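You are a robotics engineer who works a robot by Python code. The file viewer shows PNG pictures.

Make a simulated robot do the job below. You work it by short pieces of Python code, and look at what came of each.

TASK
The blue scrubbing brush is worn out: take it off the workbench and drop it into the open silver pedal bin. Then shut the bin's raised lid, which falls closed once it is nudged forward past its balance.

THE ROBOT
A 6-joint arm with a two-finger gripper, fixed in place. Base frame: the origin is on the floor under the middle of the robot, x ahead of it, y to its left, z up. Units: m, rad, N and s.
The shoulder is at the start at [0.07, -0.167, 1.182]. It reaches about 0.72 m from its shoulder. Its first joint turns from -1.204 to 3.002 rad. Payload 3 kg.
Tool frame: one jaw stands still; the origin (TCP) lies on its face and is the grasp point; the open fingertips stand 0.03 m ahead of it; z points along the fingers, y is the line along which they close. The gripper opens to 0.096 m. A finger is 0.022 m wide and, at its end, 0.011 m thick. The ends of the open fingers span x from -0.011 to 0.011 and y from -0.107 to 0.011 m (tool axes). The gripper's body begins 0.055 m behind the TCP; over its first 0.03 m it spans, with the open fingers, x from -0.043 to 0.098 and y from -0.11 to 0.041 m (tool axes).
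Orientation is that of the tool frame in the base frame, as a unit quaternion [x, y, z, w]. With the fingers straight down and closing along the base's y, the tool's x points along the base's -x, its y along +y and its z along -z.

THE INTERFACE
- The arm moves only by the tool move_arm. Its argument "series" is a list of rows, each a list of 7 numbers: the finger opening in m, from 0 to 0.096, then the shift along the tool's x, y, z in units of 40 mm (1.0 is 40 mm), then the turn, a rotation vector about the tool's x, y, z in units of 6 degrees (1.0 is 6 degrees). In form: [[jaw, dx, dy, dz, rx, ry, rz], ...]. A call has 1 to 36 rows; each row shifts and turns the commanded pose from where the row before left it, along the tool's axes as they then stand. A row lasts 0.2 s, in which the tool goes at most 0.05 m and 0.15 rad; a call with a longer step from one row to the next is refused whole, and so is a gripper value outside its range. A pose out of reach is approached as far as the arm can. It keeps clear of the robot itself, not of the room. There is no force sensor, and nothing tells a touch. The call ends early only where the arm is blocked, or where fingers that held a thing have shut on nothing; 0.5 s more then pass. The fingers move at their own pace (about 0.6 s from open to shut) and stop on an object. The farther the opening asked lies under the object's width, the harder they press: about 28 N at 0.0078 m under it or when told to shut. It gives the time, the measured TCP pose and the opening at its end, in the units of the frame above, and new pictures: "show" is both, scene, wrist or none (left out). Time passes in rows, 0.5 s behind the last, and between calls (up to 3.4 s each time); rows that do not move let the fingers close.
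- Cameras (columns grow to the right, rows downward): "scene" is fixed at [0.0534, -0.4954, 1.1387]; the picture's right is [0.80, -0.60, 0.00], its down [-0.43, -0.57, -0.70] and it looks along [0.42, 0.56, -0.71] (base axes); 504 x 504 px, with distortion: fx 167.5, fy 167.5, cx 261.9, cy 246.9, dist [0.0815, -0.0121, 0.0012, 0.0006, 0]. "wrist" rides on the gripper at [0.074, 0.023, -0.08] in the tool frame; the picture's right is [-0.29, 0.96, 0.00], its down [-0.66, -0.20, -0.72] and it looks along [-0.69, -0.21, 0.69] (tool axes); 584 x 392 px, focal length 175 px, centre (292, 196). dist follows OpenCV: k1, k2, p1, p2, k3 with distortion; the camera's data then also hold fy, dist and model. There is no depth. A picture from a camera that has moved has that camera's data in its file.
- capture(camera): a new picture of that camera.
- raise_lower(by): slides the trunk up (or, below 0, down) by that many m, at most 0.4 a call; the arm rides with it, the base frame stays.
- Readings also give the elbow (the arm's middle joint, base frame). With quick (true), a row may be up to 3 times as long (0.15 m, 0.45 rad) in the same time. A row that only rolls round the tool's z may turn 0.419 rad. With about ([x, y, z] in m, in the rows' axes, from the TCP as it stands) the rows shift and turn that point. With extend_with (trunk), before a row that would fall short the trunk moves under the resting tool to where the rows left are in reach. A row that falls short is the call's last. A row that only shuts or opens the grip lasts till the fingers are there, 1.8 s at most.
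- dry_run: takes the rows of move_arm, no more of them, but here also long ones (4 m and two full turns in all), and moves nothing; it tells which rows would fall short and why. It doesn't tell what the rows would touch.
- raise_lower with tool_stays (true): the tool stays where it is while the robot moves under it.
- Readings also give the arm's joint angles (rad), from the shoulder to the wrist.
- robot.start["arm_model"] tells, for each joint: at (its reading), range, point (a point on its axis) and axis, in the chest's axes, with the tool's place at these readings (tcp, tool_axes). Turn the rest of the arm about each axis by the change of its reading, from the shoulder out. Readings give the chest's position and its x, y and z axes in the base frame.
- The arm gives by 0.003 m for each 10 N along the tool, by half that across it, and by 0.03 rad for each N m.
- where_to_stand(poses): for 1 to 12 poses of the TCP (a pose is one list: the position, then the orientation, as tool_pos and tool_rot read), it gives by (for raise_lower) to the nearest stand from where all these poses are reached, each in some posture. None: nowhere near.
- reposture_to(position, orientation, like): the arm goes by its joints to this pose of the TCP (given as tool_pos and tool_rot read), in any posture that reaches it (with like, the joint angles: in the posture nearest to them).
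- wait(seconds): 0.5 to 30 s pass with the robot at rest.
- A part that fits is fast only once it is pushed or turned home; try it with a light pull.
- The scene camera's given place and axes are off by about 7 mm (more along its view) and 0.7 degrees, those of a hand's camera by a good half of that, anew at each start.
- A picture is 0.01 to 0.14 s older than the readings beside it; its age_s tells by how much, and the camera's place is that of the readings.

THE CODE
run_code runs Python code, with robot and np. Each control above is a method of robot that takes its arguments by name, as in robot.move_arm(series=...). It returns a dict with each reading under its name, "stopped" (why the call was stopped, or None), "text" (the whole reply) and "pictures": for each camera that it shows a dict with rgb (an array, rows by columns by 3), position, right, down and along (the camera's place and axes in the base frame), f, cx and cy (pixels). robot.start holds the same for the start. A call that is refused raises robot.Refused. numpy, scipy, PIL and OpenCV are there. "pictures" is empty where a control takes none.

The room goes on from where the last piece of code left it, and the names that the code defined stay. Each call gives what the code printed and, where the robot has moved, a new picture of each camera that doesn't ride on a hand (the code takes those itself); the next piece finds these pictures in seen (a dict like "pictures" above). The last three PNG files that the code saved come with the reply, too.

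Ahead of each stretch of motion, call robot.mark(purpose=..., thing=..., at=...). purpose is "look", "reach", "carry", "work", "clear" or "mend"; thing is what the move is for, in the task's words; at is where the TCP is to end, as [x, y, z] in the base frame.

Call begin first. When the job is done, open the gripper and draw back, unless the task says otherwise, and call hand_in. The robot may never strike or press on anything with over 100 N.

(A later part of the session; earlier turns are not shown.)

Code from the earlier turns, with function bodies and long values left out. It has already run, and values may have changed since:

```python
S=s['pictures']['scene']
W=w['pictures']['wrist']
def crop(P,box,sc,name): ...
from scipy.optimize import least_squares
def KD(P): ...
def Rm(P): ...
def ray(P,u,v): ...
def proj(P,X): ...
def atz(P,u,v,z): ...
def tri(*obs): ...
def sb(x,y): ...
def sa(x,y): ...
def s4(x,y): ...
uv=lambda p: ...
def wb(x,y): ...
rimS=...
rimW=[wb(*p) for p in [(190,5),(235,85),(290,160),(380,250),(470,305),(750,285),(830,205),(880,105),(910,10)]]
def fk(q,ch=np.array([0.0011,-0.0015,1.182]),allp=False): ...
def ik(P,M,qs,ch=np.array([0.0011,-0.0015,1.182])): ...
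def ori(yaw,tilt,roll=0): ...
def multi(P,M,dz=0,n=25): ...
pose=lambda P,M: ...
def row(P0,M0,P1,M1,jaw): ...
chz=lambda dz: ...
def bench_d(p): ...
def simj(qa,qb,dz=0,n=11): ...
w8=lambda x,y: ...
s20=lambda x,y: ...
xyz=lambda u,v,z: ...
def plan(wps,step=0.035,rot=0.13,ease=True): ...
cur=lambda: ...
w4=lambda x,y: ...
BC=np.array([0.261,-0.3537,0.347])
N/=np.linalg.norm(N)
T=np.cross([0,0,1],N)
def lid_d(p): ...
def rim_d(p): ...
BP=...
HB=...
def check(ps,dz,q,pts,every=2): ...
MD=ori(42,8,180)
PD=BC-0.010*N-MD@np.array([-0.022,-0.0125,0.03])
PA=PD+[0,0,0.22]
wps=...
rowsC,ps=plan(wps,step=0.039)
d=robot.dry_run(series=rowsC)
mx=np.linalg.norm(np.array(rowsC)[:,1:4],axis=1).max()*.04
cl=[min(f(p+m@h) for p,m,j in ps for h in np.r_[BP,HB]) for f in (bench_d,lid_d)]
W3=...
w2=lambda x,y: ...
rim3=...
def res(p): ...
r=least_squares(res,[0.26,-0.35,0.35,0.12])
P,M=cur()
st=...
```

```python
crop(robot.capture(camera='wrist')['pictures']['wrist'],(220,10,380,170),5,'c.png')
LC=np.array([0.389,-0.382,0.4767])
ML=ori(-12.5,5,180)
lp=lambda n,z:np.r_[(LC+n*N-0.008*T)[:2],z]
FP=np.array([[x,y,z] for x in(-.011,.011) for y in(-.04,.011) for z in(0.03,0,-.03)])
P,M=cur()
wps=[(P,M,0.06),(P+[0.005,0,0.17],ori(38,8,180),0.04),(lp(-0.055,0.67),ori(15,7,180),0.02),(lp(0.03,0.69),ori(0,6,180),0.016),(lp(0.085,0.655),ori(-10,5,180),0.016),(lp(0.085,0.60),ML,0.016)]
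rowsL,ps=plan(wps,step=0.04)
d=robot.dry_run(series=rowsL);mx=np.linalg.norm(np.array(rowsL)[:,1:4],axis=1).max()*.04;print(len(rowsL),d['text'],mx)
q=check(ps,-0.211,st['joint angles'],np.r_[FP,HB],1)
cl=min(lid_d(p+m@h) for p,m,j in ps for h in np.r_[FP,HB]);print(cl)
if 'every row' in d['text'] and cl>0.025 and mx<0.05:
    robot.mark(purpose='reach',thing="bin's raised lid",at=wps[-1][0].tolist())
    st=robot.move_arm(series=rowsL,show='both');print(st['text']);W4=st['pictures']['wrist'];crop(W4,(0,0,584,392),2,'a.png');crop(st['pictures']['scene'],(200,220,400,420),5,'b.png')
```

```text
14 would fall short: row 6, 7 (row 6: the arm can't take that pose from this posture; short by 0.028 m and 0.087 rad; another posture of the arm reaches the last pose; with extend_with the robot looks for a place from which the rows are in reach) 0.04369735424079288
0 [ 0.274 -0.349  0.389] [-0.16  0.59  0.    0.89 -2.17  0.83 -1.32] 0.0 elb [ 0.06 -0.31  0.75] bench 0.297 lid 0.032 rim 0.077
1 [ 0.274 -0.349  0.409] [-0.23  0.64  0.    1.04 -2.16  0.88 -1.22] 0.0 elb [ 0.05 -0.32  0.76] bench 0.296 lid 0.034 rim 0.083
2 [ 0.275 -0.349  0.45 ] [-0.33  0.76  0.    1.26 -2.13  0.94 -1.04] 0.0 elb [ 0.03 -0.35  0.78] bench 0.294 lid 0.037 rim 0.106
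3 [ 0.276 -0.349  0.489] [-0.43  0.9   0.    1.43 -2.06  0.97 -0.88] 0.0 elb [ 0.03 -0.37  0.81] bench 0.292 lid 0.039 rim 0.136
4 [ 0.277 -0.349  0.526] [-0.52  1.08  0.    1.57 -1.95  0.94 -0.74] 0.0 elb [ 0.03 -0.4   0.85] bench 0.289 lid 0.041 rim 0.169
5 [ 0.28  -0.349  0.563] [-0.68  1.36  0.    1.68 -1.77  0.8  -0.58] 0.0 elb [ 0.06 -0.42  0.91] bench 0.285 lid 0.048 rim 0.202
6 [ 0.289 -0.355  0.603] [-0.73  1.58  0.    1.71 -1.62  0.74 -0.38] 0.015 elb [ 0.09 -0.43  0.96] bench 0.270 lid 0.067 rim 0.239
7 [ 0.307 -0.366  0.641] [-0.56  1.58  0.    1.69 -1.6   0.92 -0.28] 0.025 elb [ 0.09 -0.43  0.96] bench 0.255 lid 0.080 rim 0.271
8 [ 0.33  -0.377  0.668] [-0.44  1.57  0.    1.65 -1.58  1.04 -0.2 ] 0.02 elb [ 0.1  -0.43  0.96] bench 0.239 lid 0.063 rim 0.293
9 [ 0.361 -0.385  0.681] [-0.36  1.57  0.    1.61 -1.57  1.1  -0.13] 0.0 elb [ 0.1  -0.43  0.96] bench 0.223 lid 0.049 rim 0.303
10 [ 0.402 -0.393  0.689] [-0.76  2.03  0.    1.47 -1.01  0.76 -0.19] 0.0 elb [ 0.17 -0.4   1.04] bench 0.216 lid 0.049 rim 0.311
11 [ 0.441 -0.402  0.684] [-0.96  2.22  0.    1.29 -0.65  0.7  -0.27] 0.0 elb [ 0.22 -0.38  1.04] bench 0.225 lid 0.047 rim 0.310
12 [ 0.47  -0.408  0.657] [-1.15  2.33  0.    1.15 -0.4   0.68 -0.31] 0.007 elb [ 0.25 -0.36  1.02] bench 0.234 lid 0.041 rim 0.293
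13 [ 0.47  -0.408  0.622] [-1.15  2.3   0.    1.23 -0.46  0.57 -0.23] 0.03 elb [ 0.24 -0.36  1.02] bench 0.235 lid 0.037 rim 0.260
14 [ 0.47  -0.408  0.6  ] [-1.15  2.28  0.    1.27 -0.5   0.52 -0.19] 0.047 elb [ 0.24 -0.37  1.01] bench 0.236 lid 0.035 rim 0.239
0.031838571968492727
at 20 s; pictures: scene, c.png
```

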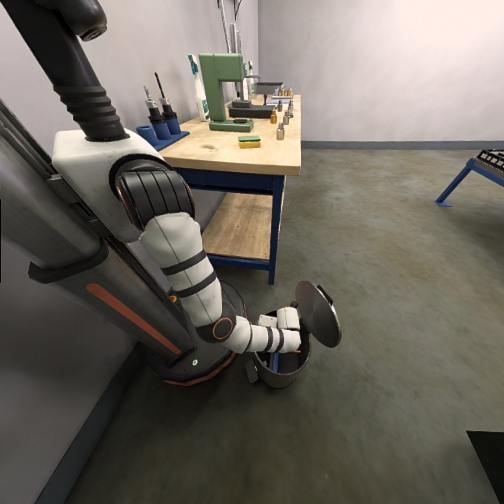

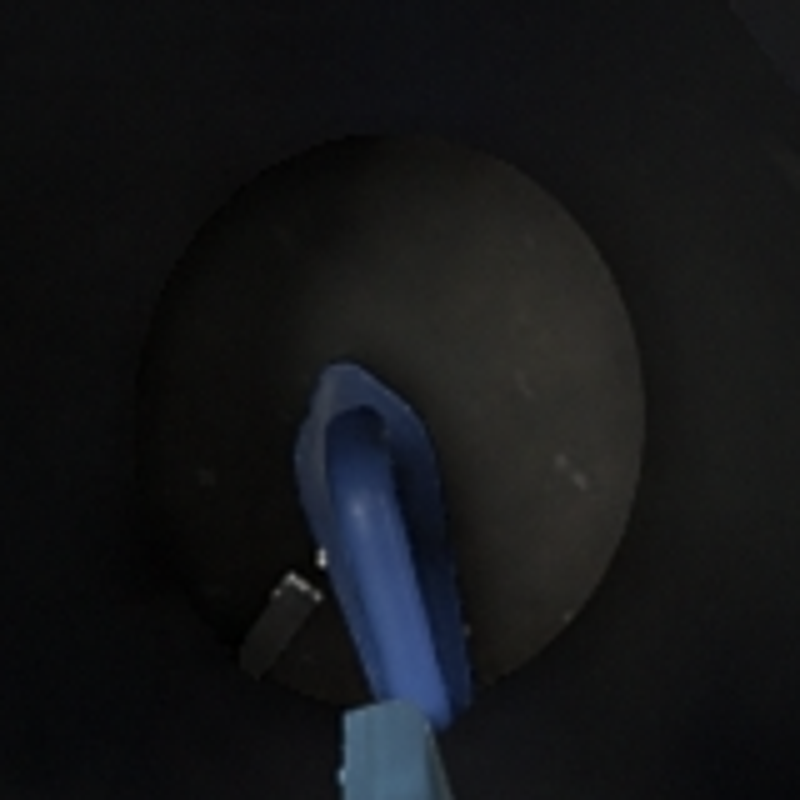

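```python
ML=ori(-12.5,15,180)
def arc(P,M): return [(P,M,0.06),(np.r_[P[:2]+[0.01,0],0.58],ori(36,9,180),0.045),(lp(-0.055,0.665),ori(15,12,180),0.025),(lp(0.03,0.685),ori(0,14,180),0.016),(lp(0.09,0.655),ori(-10,15,180),0.016),(lp(0.09,0.60),ML,0.016)]
for dz in (-0.14,-0.11):
    print('dz',dz)
    rows,ps=plan(arc(P+[0,0,0.211+dz],M)+[(lp(-0.055,0.60),ML,0.016),(lp(-0.03,0.70),ML,0.016)],step=0.04)
    check(ps,dz,st['joint angles'],np.r_[FP,HB],1)
```

```text
dz -0.14
0 [ 0.274 -0.349  0.46 ] [-0.16  0.59  0.    0.89 -2.17  0.83 -1.32] 0.0 elb [ 0.06 -0.31  0.82] bench 0.297 lid 0.040 rim 0.113
1 [ 0.275 -0.349  0.481] [-0.23  0.64  0.    1.04 -2.16  0.88 -1.21] 0.0 elb [ 0.05 -0.32  0.83] bench 0.295 lid 0.041 rim 0.130
2 [ 0.277 -0.349  0.521] [-0.33  0.76  0.    1.26 -2.12  0.94 -1.02] 0.0 elb [ 0.03 -0.35  0.85] bench 0.291 lid 0.042 rim 0.164
3 [ 0.281 -0.349  0.558] [-0.41  0.89  0.    1.42 -2.06  0.96 -0.86] 0.0 elb [ 0.03 -0.37  0.88] bench 0.285 lid 0.046 rim 0.198
4 [ 0.287 -0.35   0.592] [-0.48  1.03  0.    1.54 -1.98  0.95 -0.68] 0.0 elb [ 0.03 -0.39  0.91] bench 0.275 lid 0.064 rim 0.229
5 [ 0.3   -0.359  0.626] [-0.54  1.21  0.    1.6  -1.85  0.88 -0.48] 0.0 elb [ 0.05 -0.41  0.95] bench 0.263 lid 0.085 rim 0.259
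6 [ 0.32  -0.372  0.654] [-0.55  1.34  0.    1.6  -1.74  0.84 -0.34] 0.0 elb [ 0.06 -0.42  0.98] bench 0.250 lid 0.067 rim 0.281
7 [ 0.345 -0.381  0.67 ] [-0.41  1.29  0.    1.56 -1.79  0.95 -0.25] 0.0 elb [ 0.07 -0.42  0.96] bench 0.236 lid 0.051 rim 0.293
8 [ 0.382 -0.389  0.681] [-0.14  1.11  0.    1.47 -1.97  1.16 -0.21] 0.0 elb [ 0.08 -0.4   0.92] bench 0.222 lid 0.044 rim 0.302
9 [ 0.421 -0.397  0.685] [ 0.1   0.95  0.    1.33 -2.15  1.29 -0.19] 0.0 elb [ 0.11 -0.38  0.89] bench 0.221 lid 0.045 rim 0.308
10 [ 0.463 -0.407  0.67 ] [ 0.33  0.79  0.    1.09 -2.35  1.3  -0.23] 0.0 elb [ 0.16 -0.35  0.88] bench 0.233 lid 0.045 rim 0.303
11 [ 0.475 -0.409  0.64 ] [ 0.4   0.71  0.    0.94 -2.44  1.21 -0.23] 0.0 elb [ 0.17 -0.34  0.87] bench 0.235 lid 0.046 rim 0.280
12 [ 0.475 -0.409  0.6  ] [ 0.44  0.64  0.    0.75 -2.48  1.08 -0.28] 0.0 elb [ 0.19 -0.32  0.86] bench 0.235 lid 0.035 rim 0.242
13 [ 0.453 -0.404  0.6  ] [ 0.3   0.68  0.    0.93 -2.42  1.1  -0.2 ] 0.0 elb [ 0.16 -0.33  0.86] bench 0.235 lid 0.017 rim 0.234
14 [ 0.401 -0.393  0.6  ] [ 0.02  0.8   0.    1.22 -2.3   1.08 -0.04] 0.0 elb [ 0.1  -0.35  0.86] bench 0.235 lid 0.000 rim 0.222
15 [ 0.351 -0.382  0.6  ] [-0.25  0.94  0.    1.44 -2.21  0.98  0.12] 0.0 elb [ 0.06 -0.38  0.88] bench 0.240 lid 0.030 rim 0.222
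16 [ 0.334 -0.378  0.601] [-0.34  0.99  0.    1.5  -2.18  0.93  0.18] 0.0 elb [ 0.05 -0.39  0.9 ] bench 0.244 lid 0.047 rim 0.225
17 [ 0.336 -0.378  0.626] [-0.39  1.11  0.    1.58 -2.11  0.93  0.26] 0.0 elb [ 0.05 -0.4   0.92] bench 0.244 lid 0.048 rim 0.250
18 [ 0.347 -0.381  0.673] [-0.44  1.34  0.    1.66 -1.94  0.9   0.37] 0.0 elb [ 0.07 -0.42  0.98] bench 0.241 lid 0.054 rim 0.296
19 [ 0.358 -0.383  0.7  ] [-0.46  1.47  0.    1.67 -1.83  0.88  0.39] 0.0 elb [ 0.08 -0.43  1.  ] bench 0.239 lid 0.069 rim 0.322
dz -0.11
0 [ 0.274 -0.349  0.49 ] [-0.16  0.59  0.    0.89 -2.17  0.83 -1.32] 0.0 elb [ 0.06 -0.31  0.85] bench 0.297 lid 0.043 rim 0.137
1 [ 0.275 -0.349  0.511] [-0.23  0.64  0.    1.04 -2.16  0.87 -1.2 ] 0.0 elb [ 0.05 -0.32  0.86] bench 0.295 lid 0.044 rim 0.155
2 [ 0.279 -0.349  0.55 ] [-0.32  0.75  0.    1.25 -2.13  0.94 -1.  ] 0.0 elb [ 0.04 -0.35  0.88] bench 0.288 lid 0.045 rim 0.191
3 [ 0.285 -0.349  0.586] [-0.39  0.87  0.    1.4  -2.07  0.96 -0.83] 0.0 elb [ 0.03 -0.37  0.9 ] bench 0.278 lid 0.060 rim 0.223
4 [ 0.298 -0.357  0.62 ] [-0.43  1.01  0.    1.49 -1.99  0.95 -0.61] 0.0 elb [ 0.04 -0.39  0.93] bench 0.265 lid 0.085 rim 0.254
5 [ 0.317 -0.369  0.65 ] [-0.43  1.12  0.    1.52 -1.91  0.94 -0.45] 0.0 elb [ 0.05 -0.4   0.96] bench 0.253 lid 0.070 rim 0.278
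6 [ 0.34  -0.38   0.668] [-0.34  1.12  0.    1.49 -1.92  1.   -0.34] 0.0 elb [ 0.06 -0.4   0.96] bench 0.238 lid 0.053 rim 0.292
7 [ 0.377 -0.388  0.68 ] [-0.14  1.02  0.    1.41 -2.03  1.13 -0.28] 0.0 elb [ 0.08 -0.39  0.93] bench 0.223 lid 0.043 rim 0.301
8 [ 0.417 -0.396  0.685] [ 0.08  0.9   0.    1.27 -2.18  1.23 -0.24] 0.0 elb [ 0.11 -0.37  0.91] bench 0.220 lid 0.045 rim 0.308
9 [ 0.459 -0.406  0.672] [ 0.32  0.75  0.    1.03 -2.36  1.23 -0.28] 0.0 elb [ 0.16 -0.35  0.9 ] bench 0.231 lid 0.044 rim 0.304
10 [ 0.475 -0.409  0.645] [ 0.42  0.67  0.    0.82 -2.46  1.13 -0.28] 0.0 elb [ 0.18 -0.33  0.9 ] bench 0.235 lid 0.047 rim 0.284
11 [ 0.475 -0.409  0.601] [ 0.52  0.59  0.    0.54 -2.49  0.95 -0.38] 0.0 elb [ 0.2  -0.31  0.9 ] bench 0.235 lid 0.036 rim 0.243
12 [ 0.456 -0.405  0.6  ] [ 0.37  0.62  0.    0.73 -2.45  1.   -0.29] 0.0 elb [ 0.17 -0.32  0.88] bench 0.235 lid 0.020 rim 0.235
13 [ 0.404 -0.393  0.6  ] [ 0.07  0.72  0.    1.08 -2.35  1.02 -0.13] 0.0 elb [ 0.11 -0.34  0.88] bench 0.235 lid 0.000 rim 0.223
14 [ 0.353 -0.382  0.6  ] [-0.19  0.83  0.    1.32 -2.27  0.95  0.02] 0.0 elb [ 0.06 -0.36  0.89] bench 0.240 lid 0.028 rim 0.222
15 [ 0.334 -0.378  0.6  ] [-0.29  0.87  0.    1.39 -2.24  0.91  0.08] 0.0 elb [ 0.05 -0.37  0.9 ] bench 0.244 lid 0.047 rim 0.225
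16 [ 0.336 -0.378  0.625] [-0.32  0.96  0.    1.48 -2.19  0.94  0.16] 0.0 elb [ 0.05 -0.38  0.92] bench 0.244 lid 0.048 rim 0.249
17 [ 0.347 -0.381  0.673] [-0.35  1.14  0.    1.59 -2.08  0.97  0.27] 0.0 elb [ 0.06 -0.41  0.96] bench 0.241 lid 0.053 rim 0.296
18 [ 0.358 -0.383  0.7  ] [-0.33  1.22  0.    1.61 -2.01  1.    0.29] 0.0 elb [ 0.07 -0.41  0.98] bench 0.239 lid 0.069 rim 0.322
at 20 s; pictures: none, as the robot has not moved
```

```python
robot.mark(purpose='reach',thing="bin's raised lid",at=lp(0.09,0.60).tolist())
st=robot.raise_lower(by=0.09);print(st['tool_pos'],st['stopped'])
rowsL,ps=plan(arc(*cur()),step=0.036)
d=robot.dry_run(series=rowsL);mx=np.linalg.norm(np.array(rowsL)[:,1:4],axis=1).max()*.04;print(len(rowsL),d['text'],mx)
cl=min(lid_d(p+m@h) for p,m,j in ps for h in np.r_[FP,HB]);print(cl)
if 'every row' in d['text'] and cl>0.025 and mx<0.05:
    st=robot.move_arm(series=rowsL,show='both');print(st['text']);W4=st['pictures']['wrist'];crop(W4,(0,0,584,392),2,'a.png');crop(st['pictures']['scene'],(200,220,400,420),5,'b.png')
```

```text
[0.2735, -0.3483, 0.4776] None
13 every row is in reach 0.040579059923098584
0.0352728423971681
time_s: 24.9
tool_pos: [0.4737, -0.4095, 0.6004]
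tool_rot: [0.986, -0.108, 0.129, 0.016]
finger_gap: 0.0162
joint angles: [0.457, 0.614, 0.0, 0.675, -2.496, 1.016, -0.302]
elbow: [0.1895, -0.3205, 0.8792]
joints allow a turn about the tool's z of: [3.316, -2.618]
trunk travel left (down, up): [-0.639, 0.301]
chest position: [0.0018, -0.0024, 1.0621]
chest axes: [[1.0, 0.0, -0.0006], [0.0, 1.0, 0.0024], [0.0006, -0.0024, 1.0]]
at 25 s; pictures: scene, a.png, b.png
```

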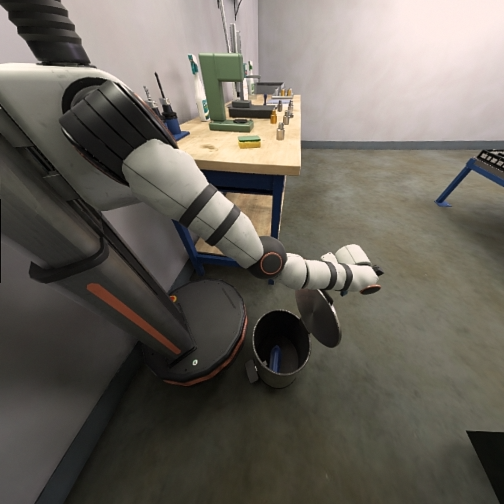

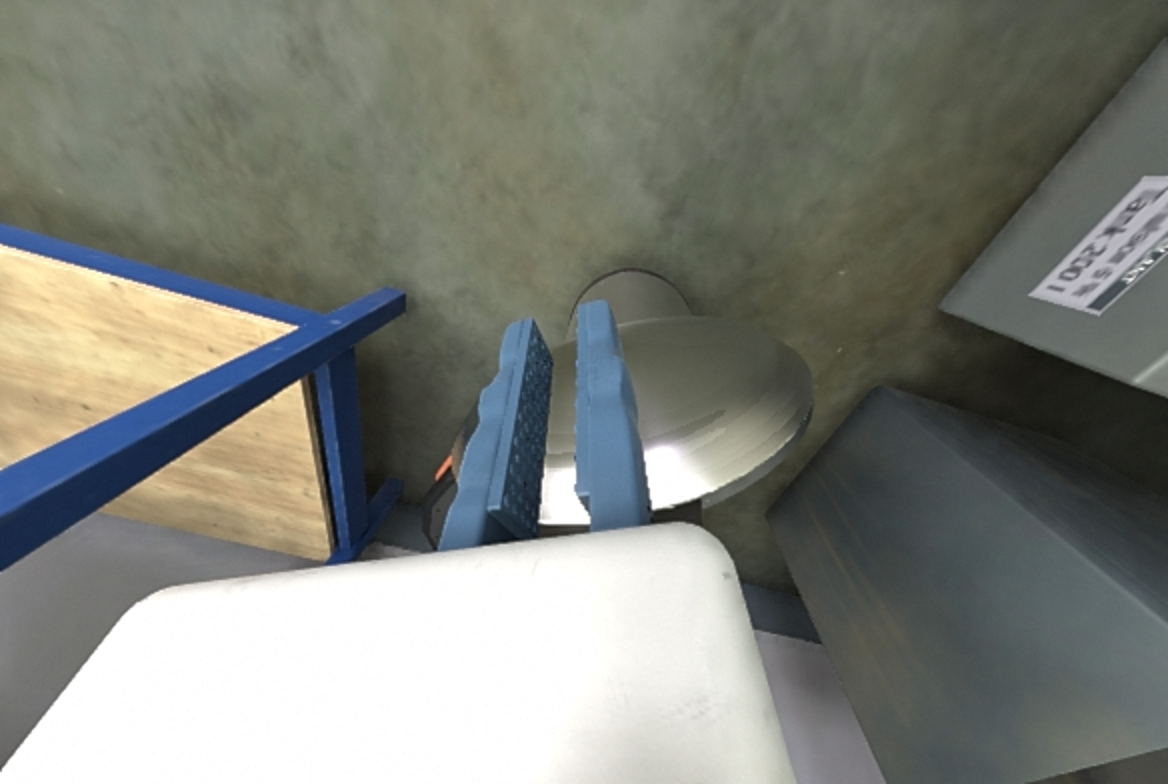

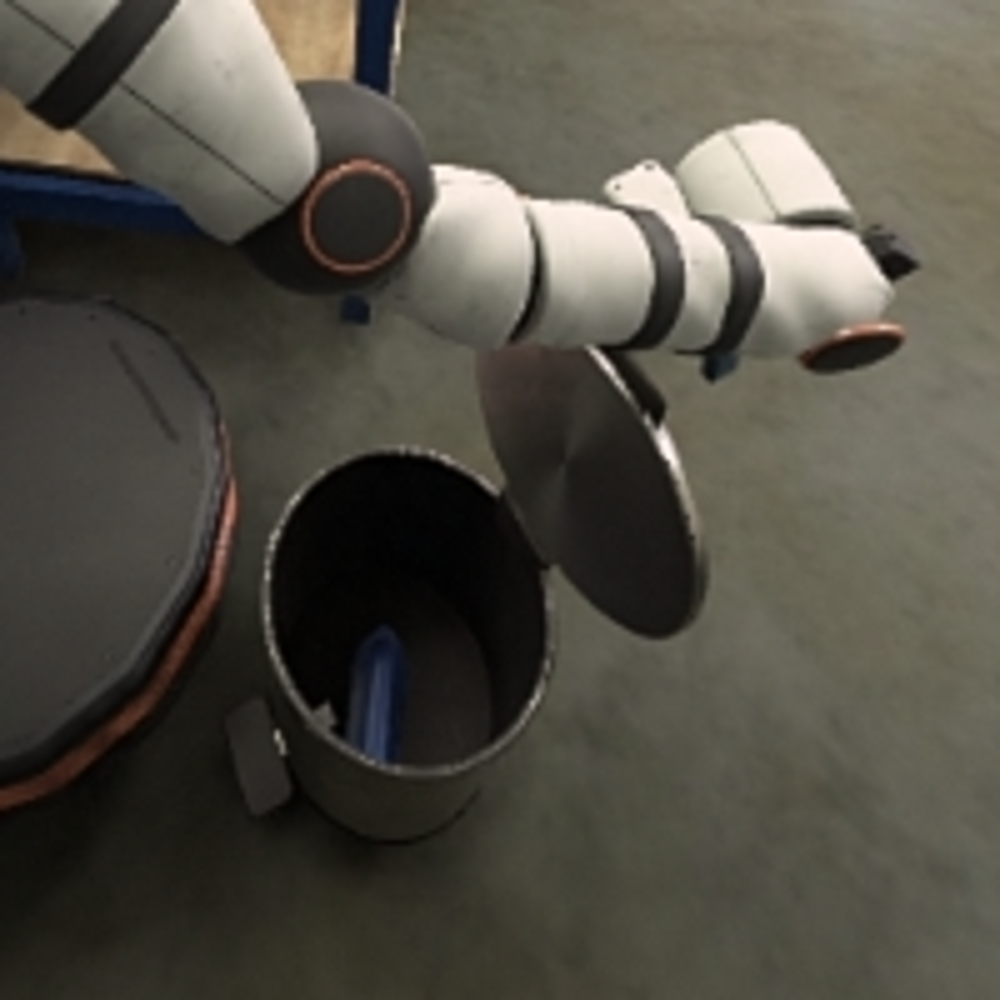

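```python
PE=lp(-0.055,0.598)
rows,_=plan([(*cur(),0.016),(PE,ML,0.016)],step=0.018)
d=robot.dry_run(series=rows);print(d['text'])
if 'every row' in d['text']:
    robot.mark(purpose='work',thing="bin's raised lid",at=PE.tolist())
    st=robot.move_arm(series=rows,show='both');print(st['text']);crop(st['pictures']['wrist'],(0,0,584,392),2,'a.png');crop(st['pictures']['scene'],(200,220,400,420),5,'b.png')
```

```text
every row is in reach
time_s: 27.7
tool_pos: [0.3362, -0.379, 0.5979]
tool_rot: [0.986, -0.108, 0.129, 0.016]
finger_gap: 0.0162
joint angles: [-0.286, 0.892, 0.0, 1.424, -2.25, 0.934, 0.115]
elbow: [0.0491, -0.3716, 0.8952]
joints allow a turn about the tool's z of: [2.793, -2.967]
trunk travel left (down, up): [-0.639, 0.301]
chest position: [-0.0007, -0.0028, 1.0615]
chest axes: [[1.0, 0.0, 0.0], [0.0, 1.0, 0.0025], [0.0, -0.0025, 1.0]]
at 28 s; pictures: scene, a.png, b.png
```

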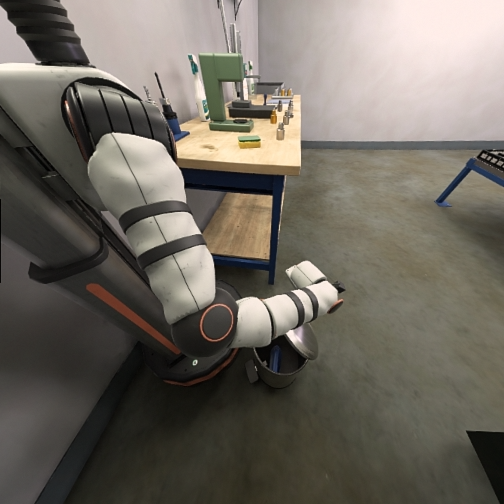

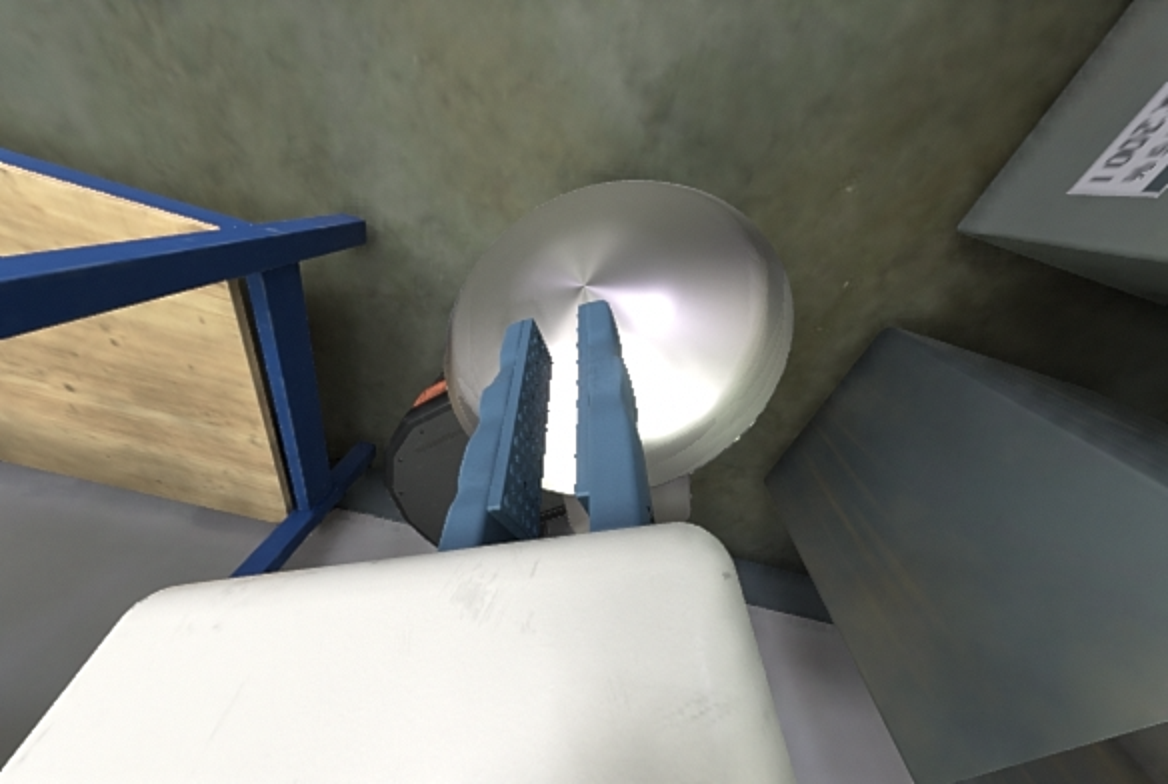

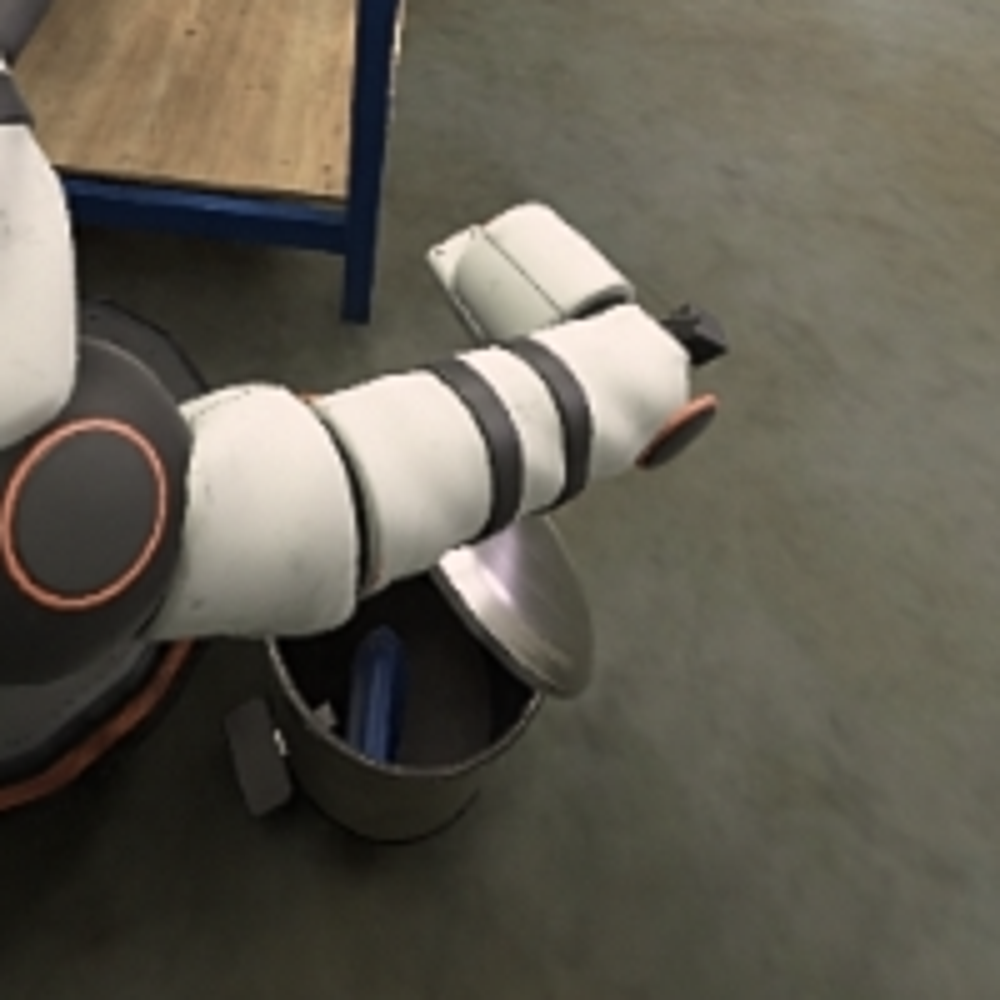

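```python
crop(robot.capture(camera='wrist')['pictures']['wrist'],(0,0,584,392),2,'a.png');crop(robot.capture(camera='scene')['pictures']['scene'],(200,220,400,420),5,'b.png')
```

```text
at 28 s; pictures: a.png, b.png
```

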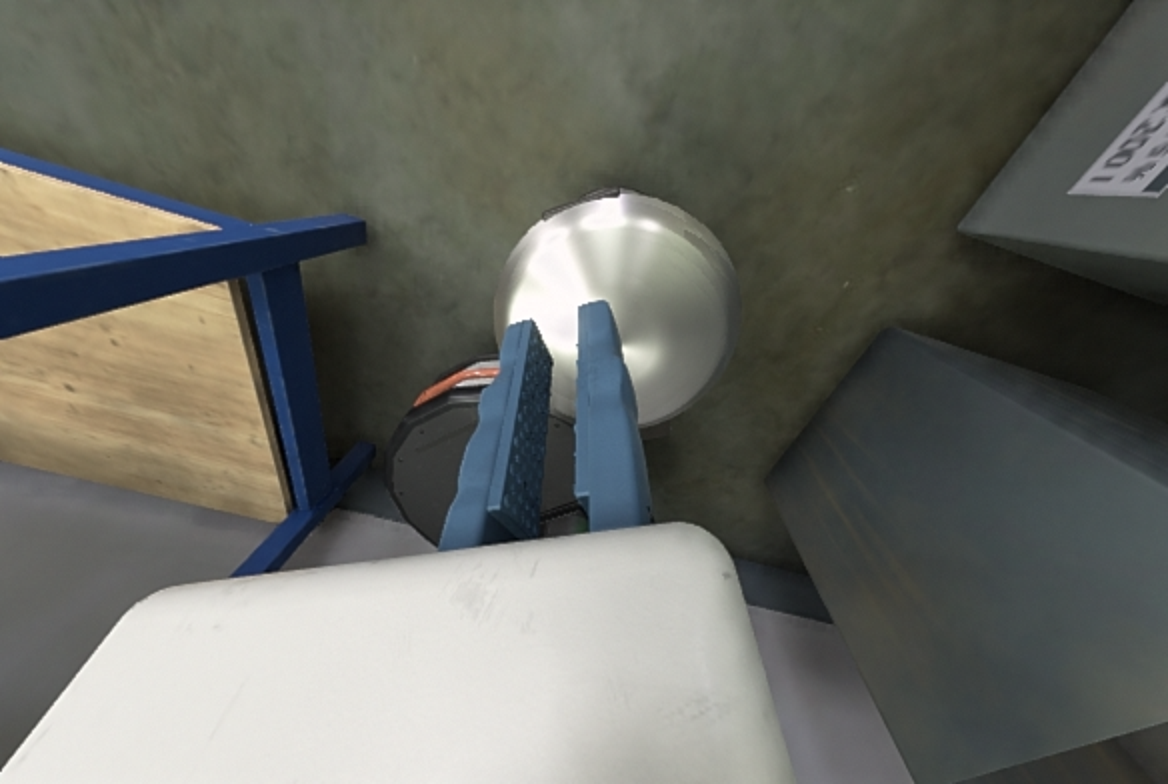

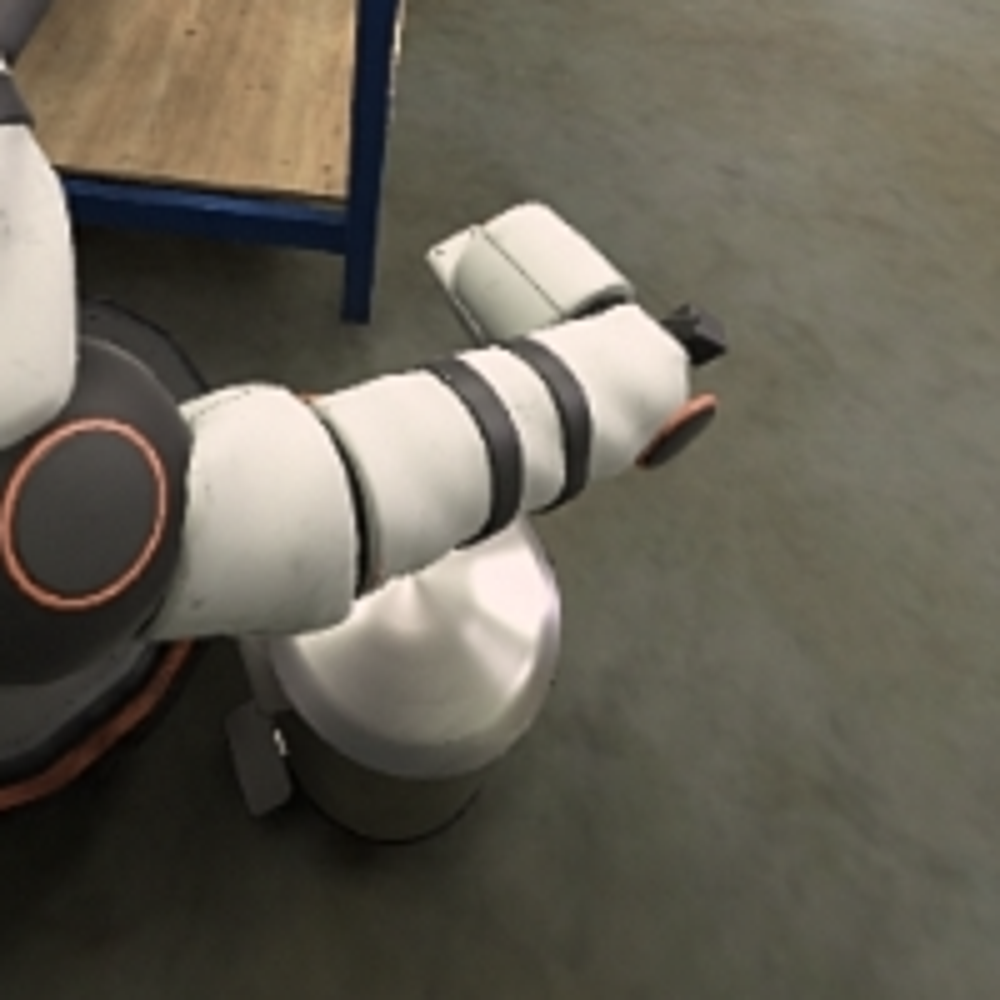

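```python
PF=np.array([0.40,-0.35,0.68])
rows,_=plan([(*cur(),0.016),(PF,ML,0.096)],step=0.035)
d=robot.dry_run(series=rows);print(d['text'])
if 'every row' in d['text']:
    robot.mark(purpose='clear',thing="bin's raised lid",at=PF.tolist())
    st=robot.move_arm(series=rows,show='both');print(st['text'])
    SF=st['pictures']['scene'];crop(SF,(190,70,330,200),7,'a.png');crop(SF,(230,265,360,400),7,'b.png')
```

```text
every row is in reach
time_s: 29.8
tool_pos: [0.3988, -0.3489, 0.6814]
tool_rot: [0.985, -0.108, 0.131, 0.015]
finger_gap: 0.0954
joint angles: [-0.04, 0.895, 0.0, 1.571, -2.309, 1.274, 0.229]
elbow: [0.0907, -0.3738, 0.8943]
joints allow a turn about the tool's z of: [2.793, -3.142]
trunk travel left (down, up): [-0.639, 0.301]
chest position: [-0.0004, -0.0026, 1.0614]
chest axes: [[1.0, 0.0, -0.0003], [0.0, 1.0, 0.0023], [0.0003, -0.0023, 1.0]]
at 30 s; pictures: scene, a.png, b.png
```

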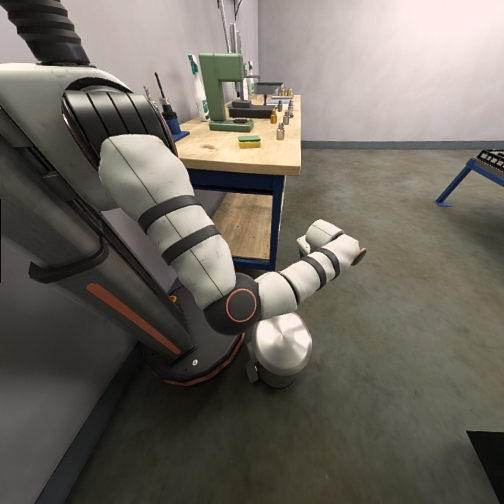

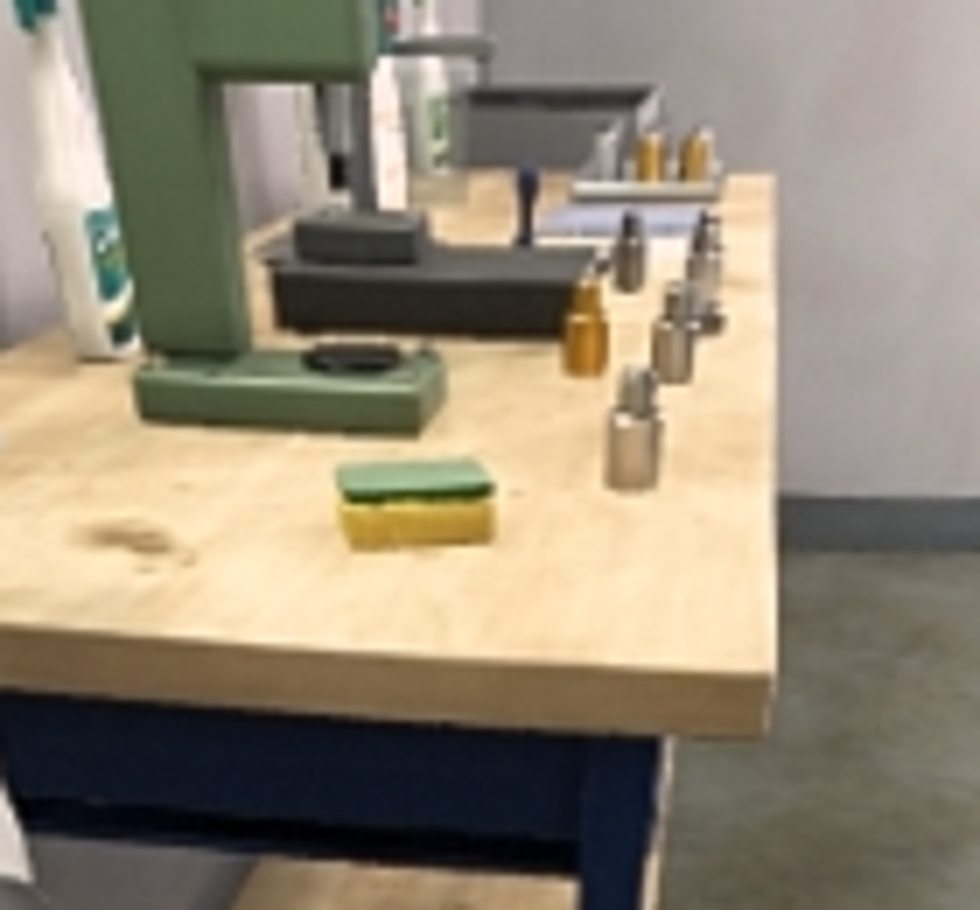

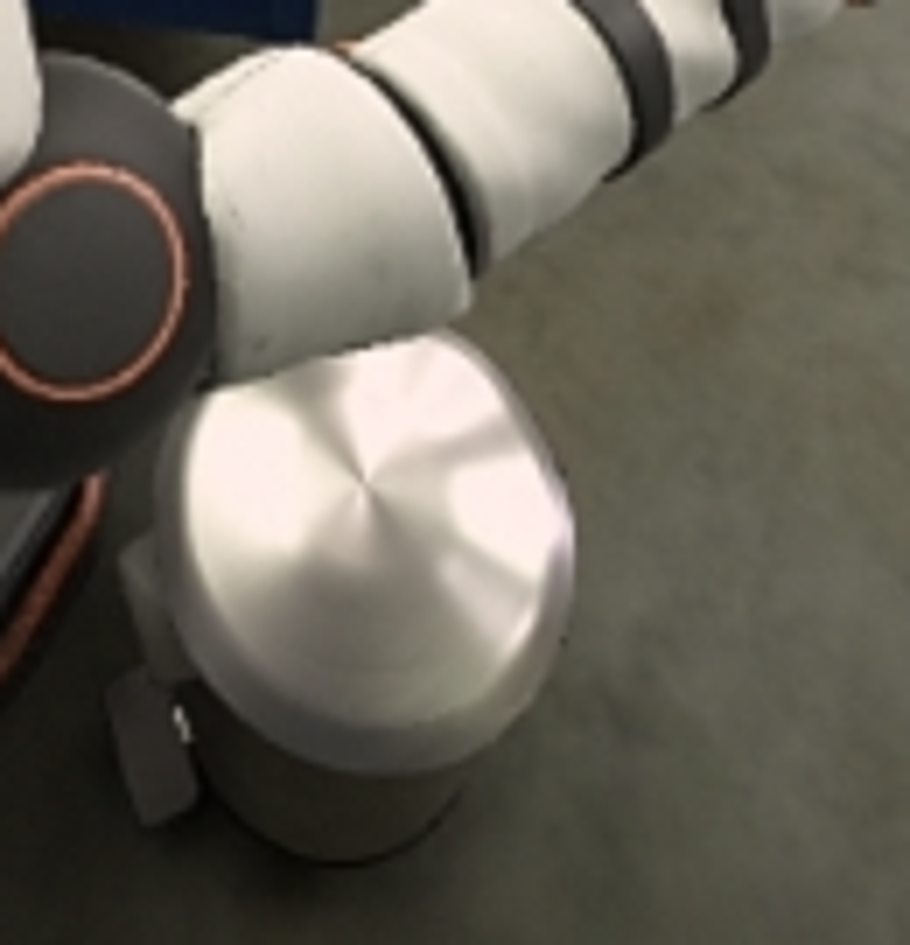

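Request:
hand_in()

```text
Handed in.
```

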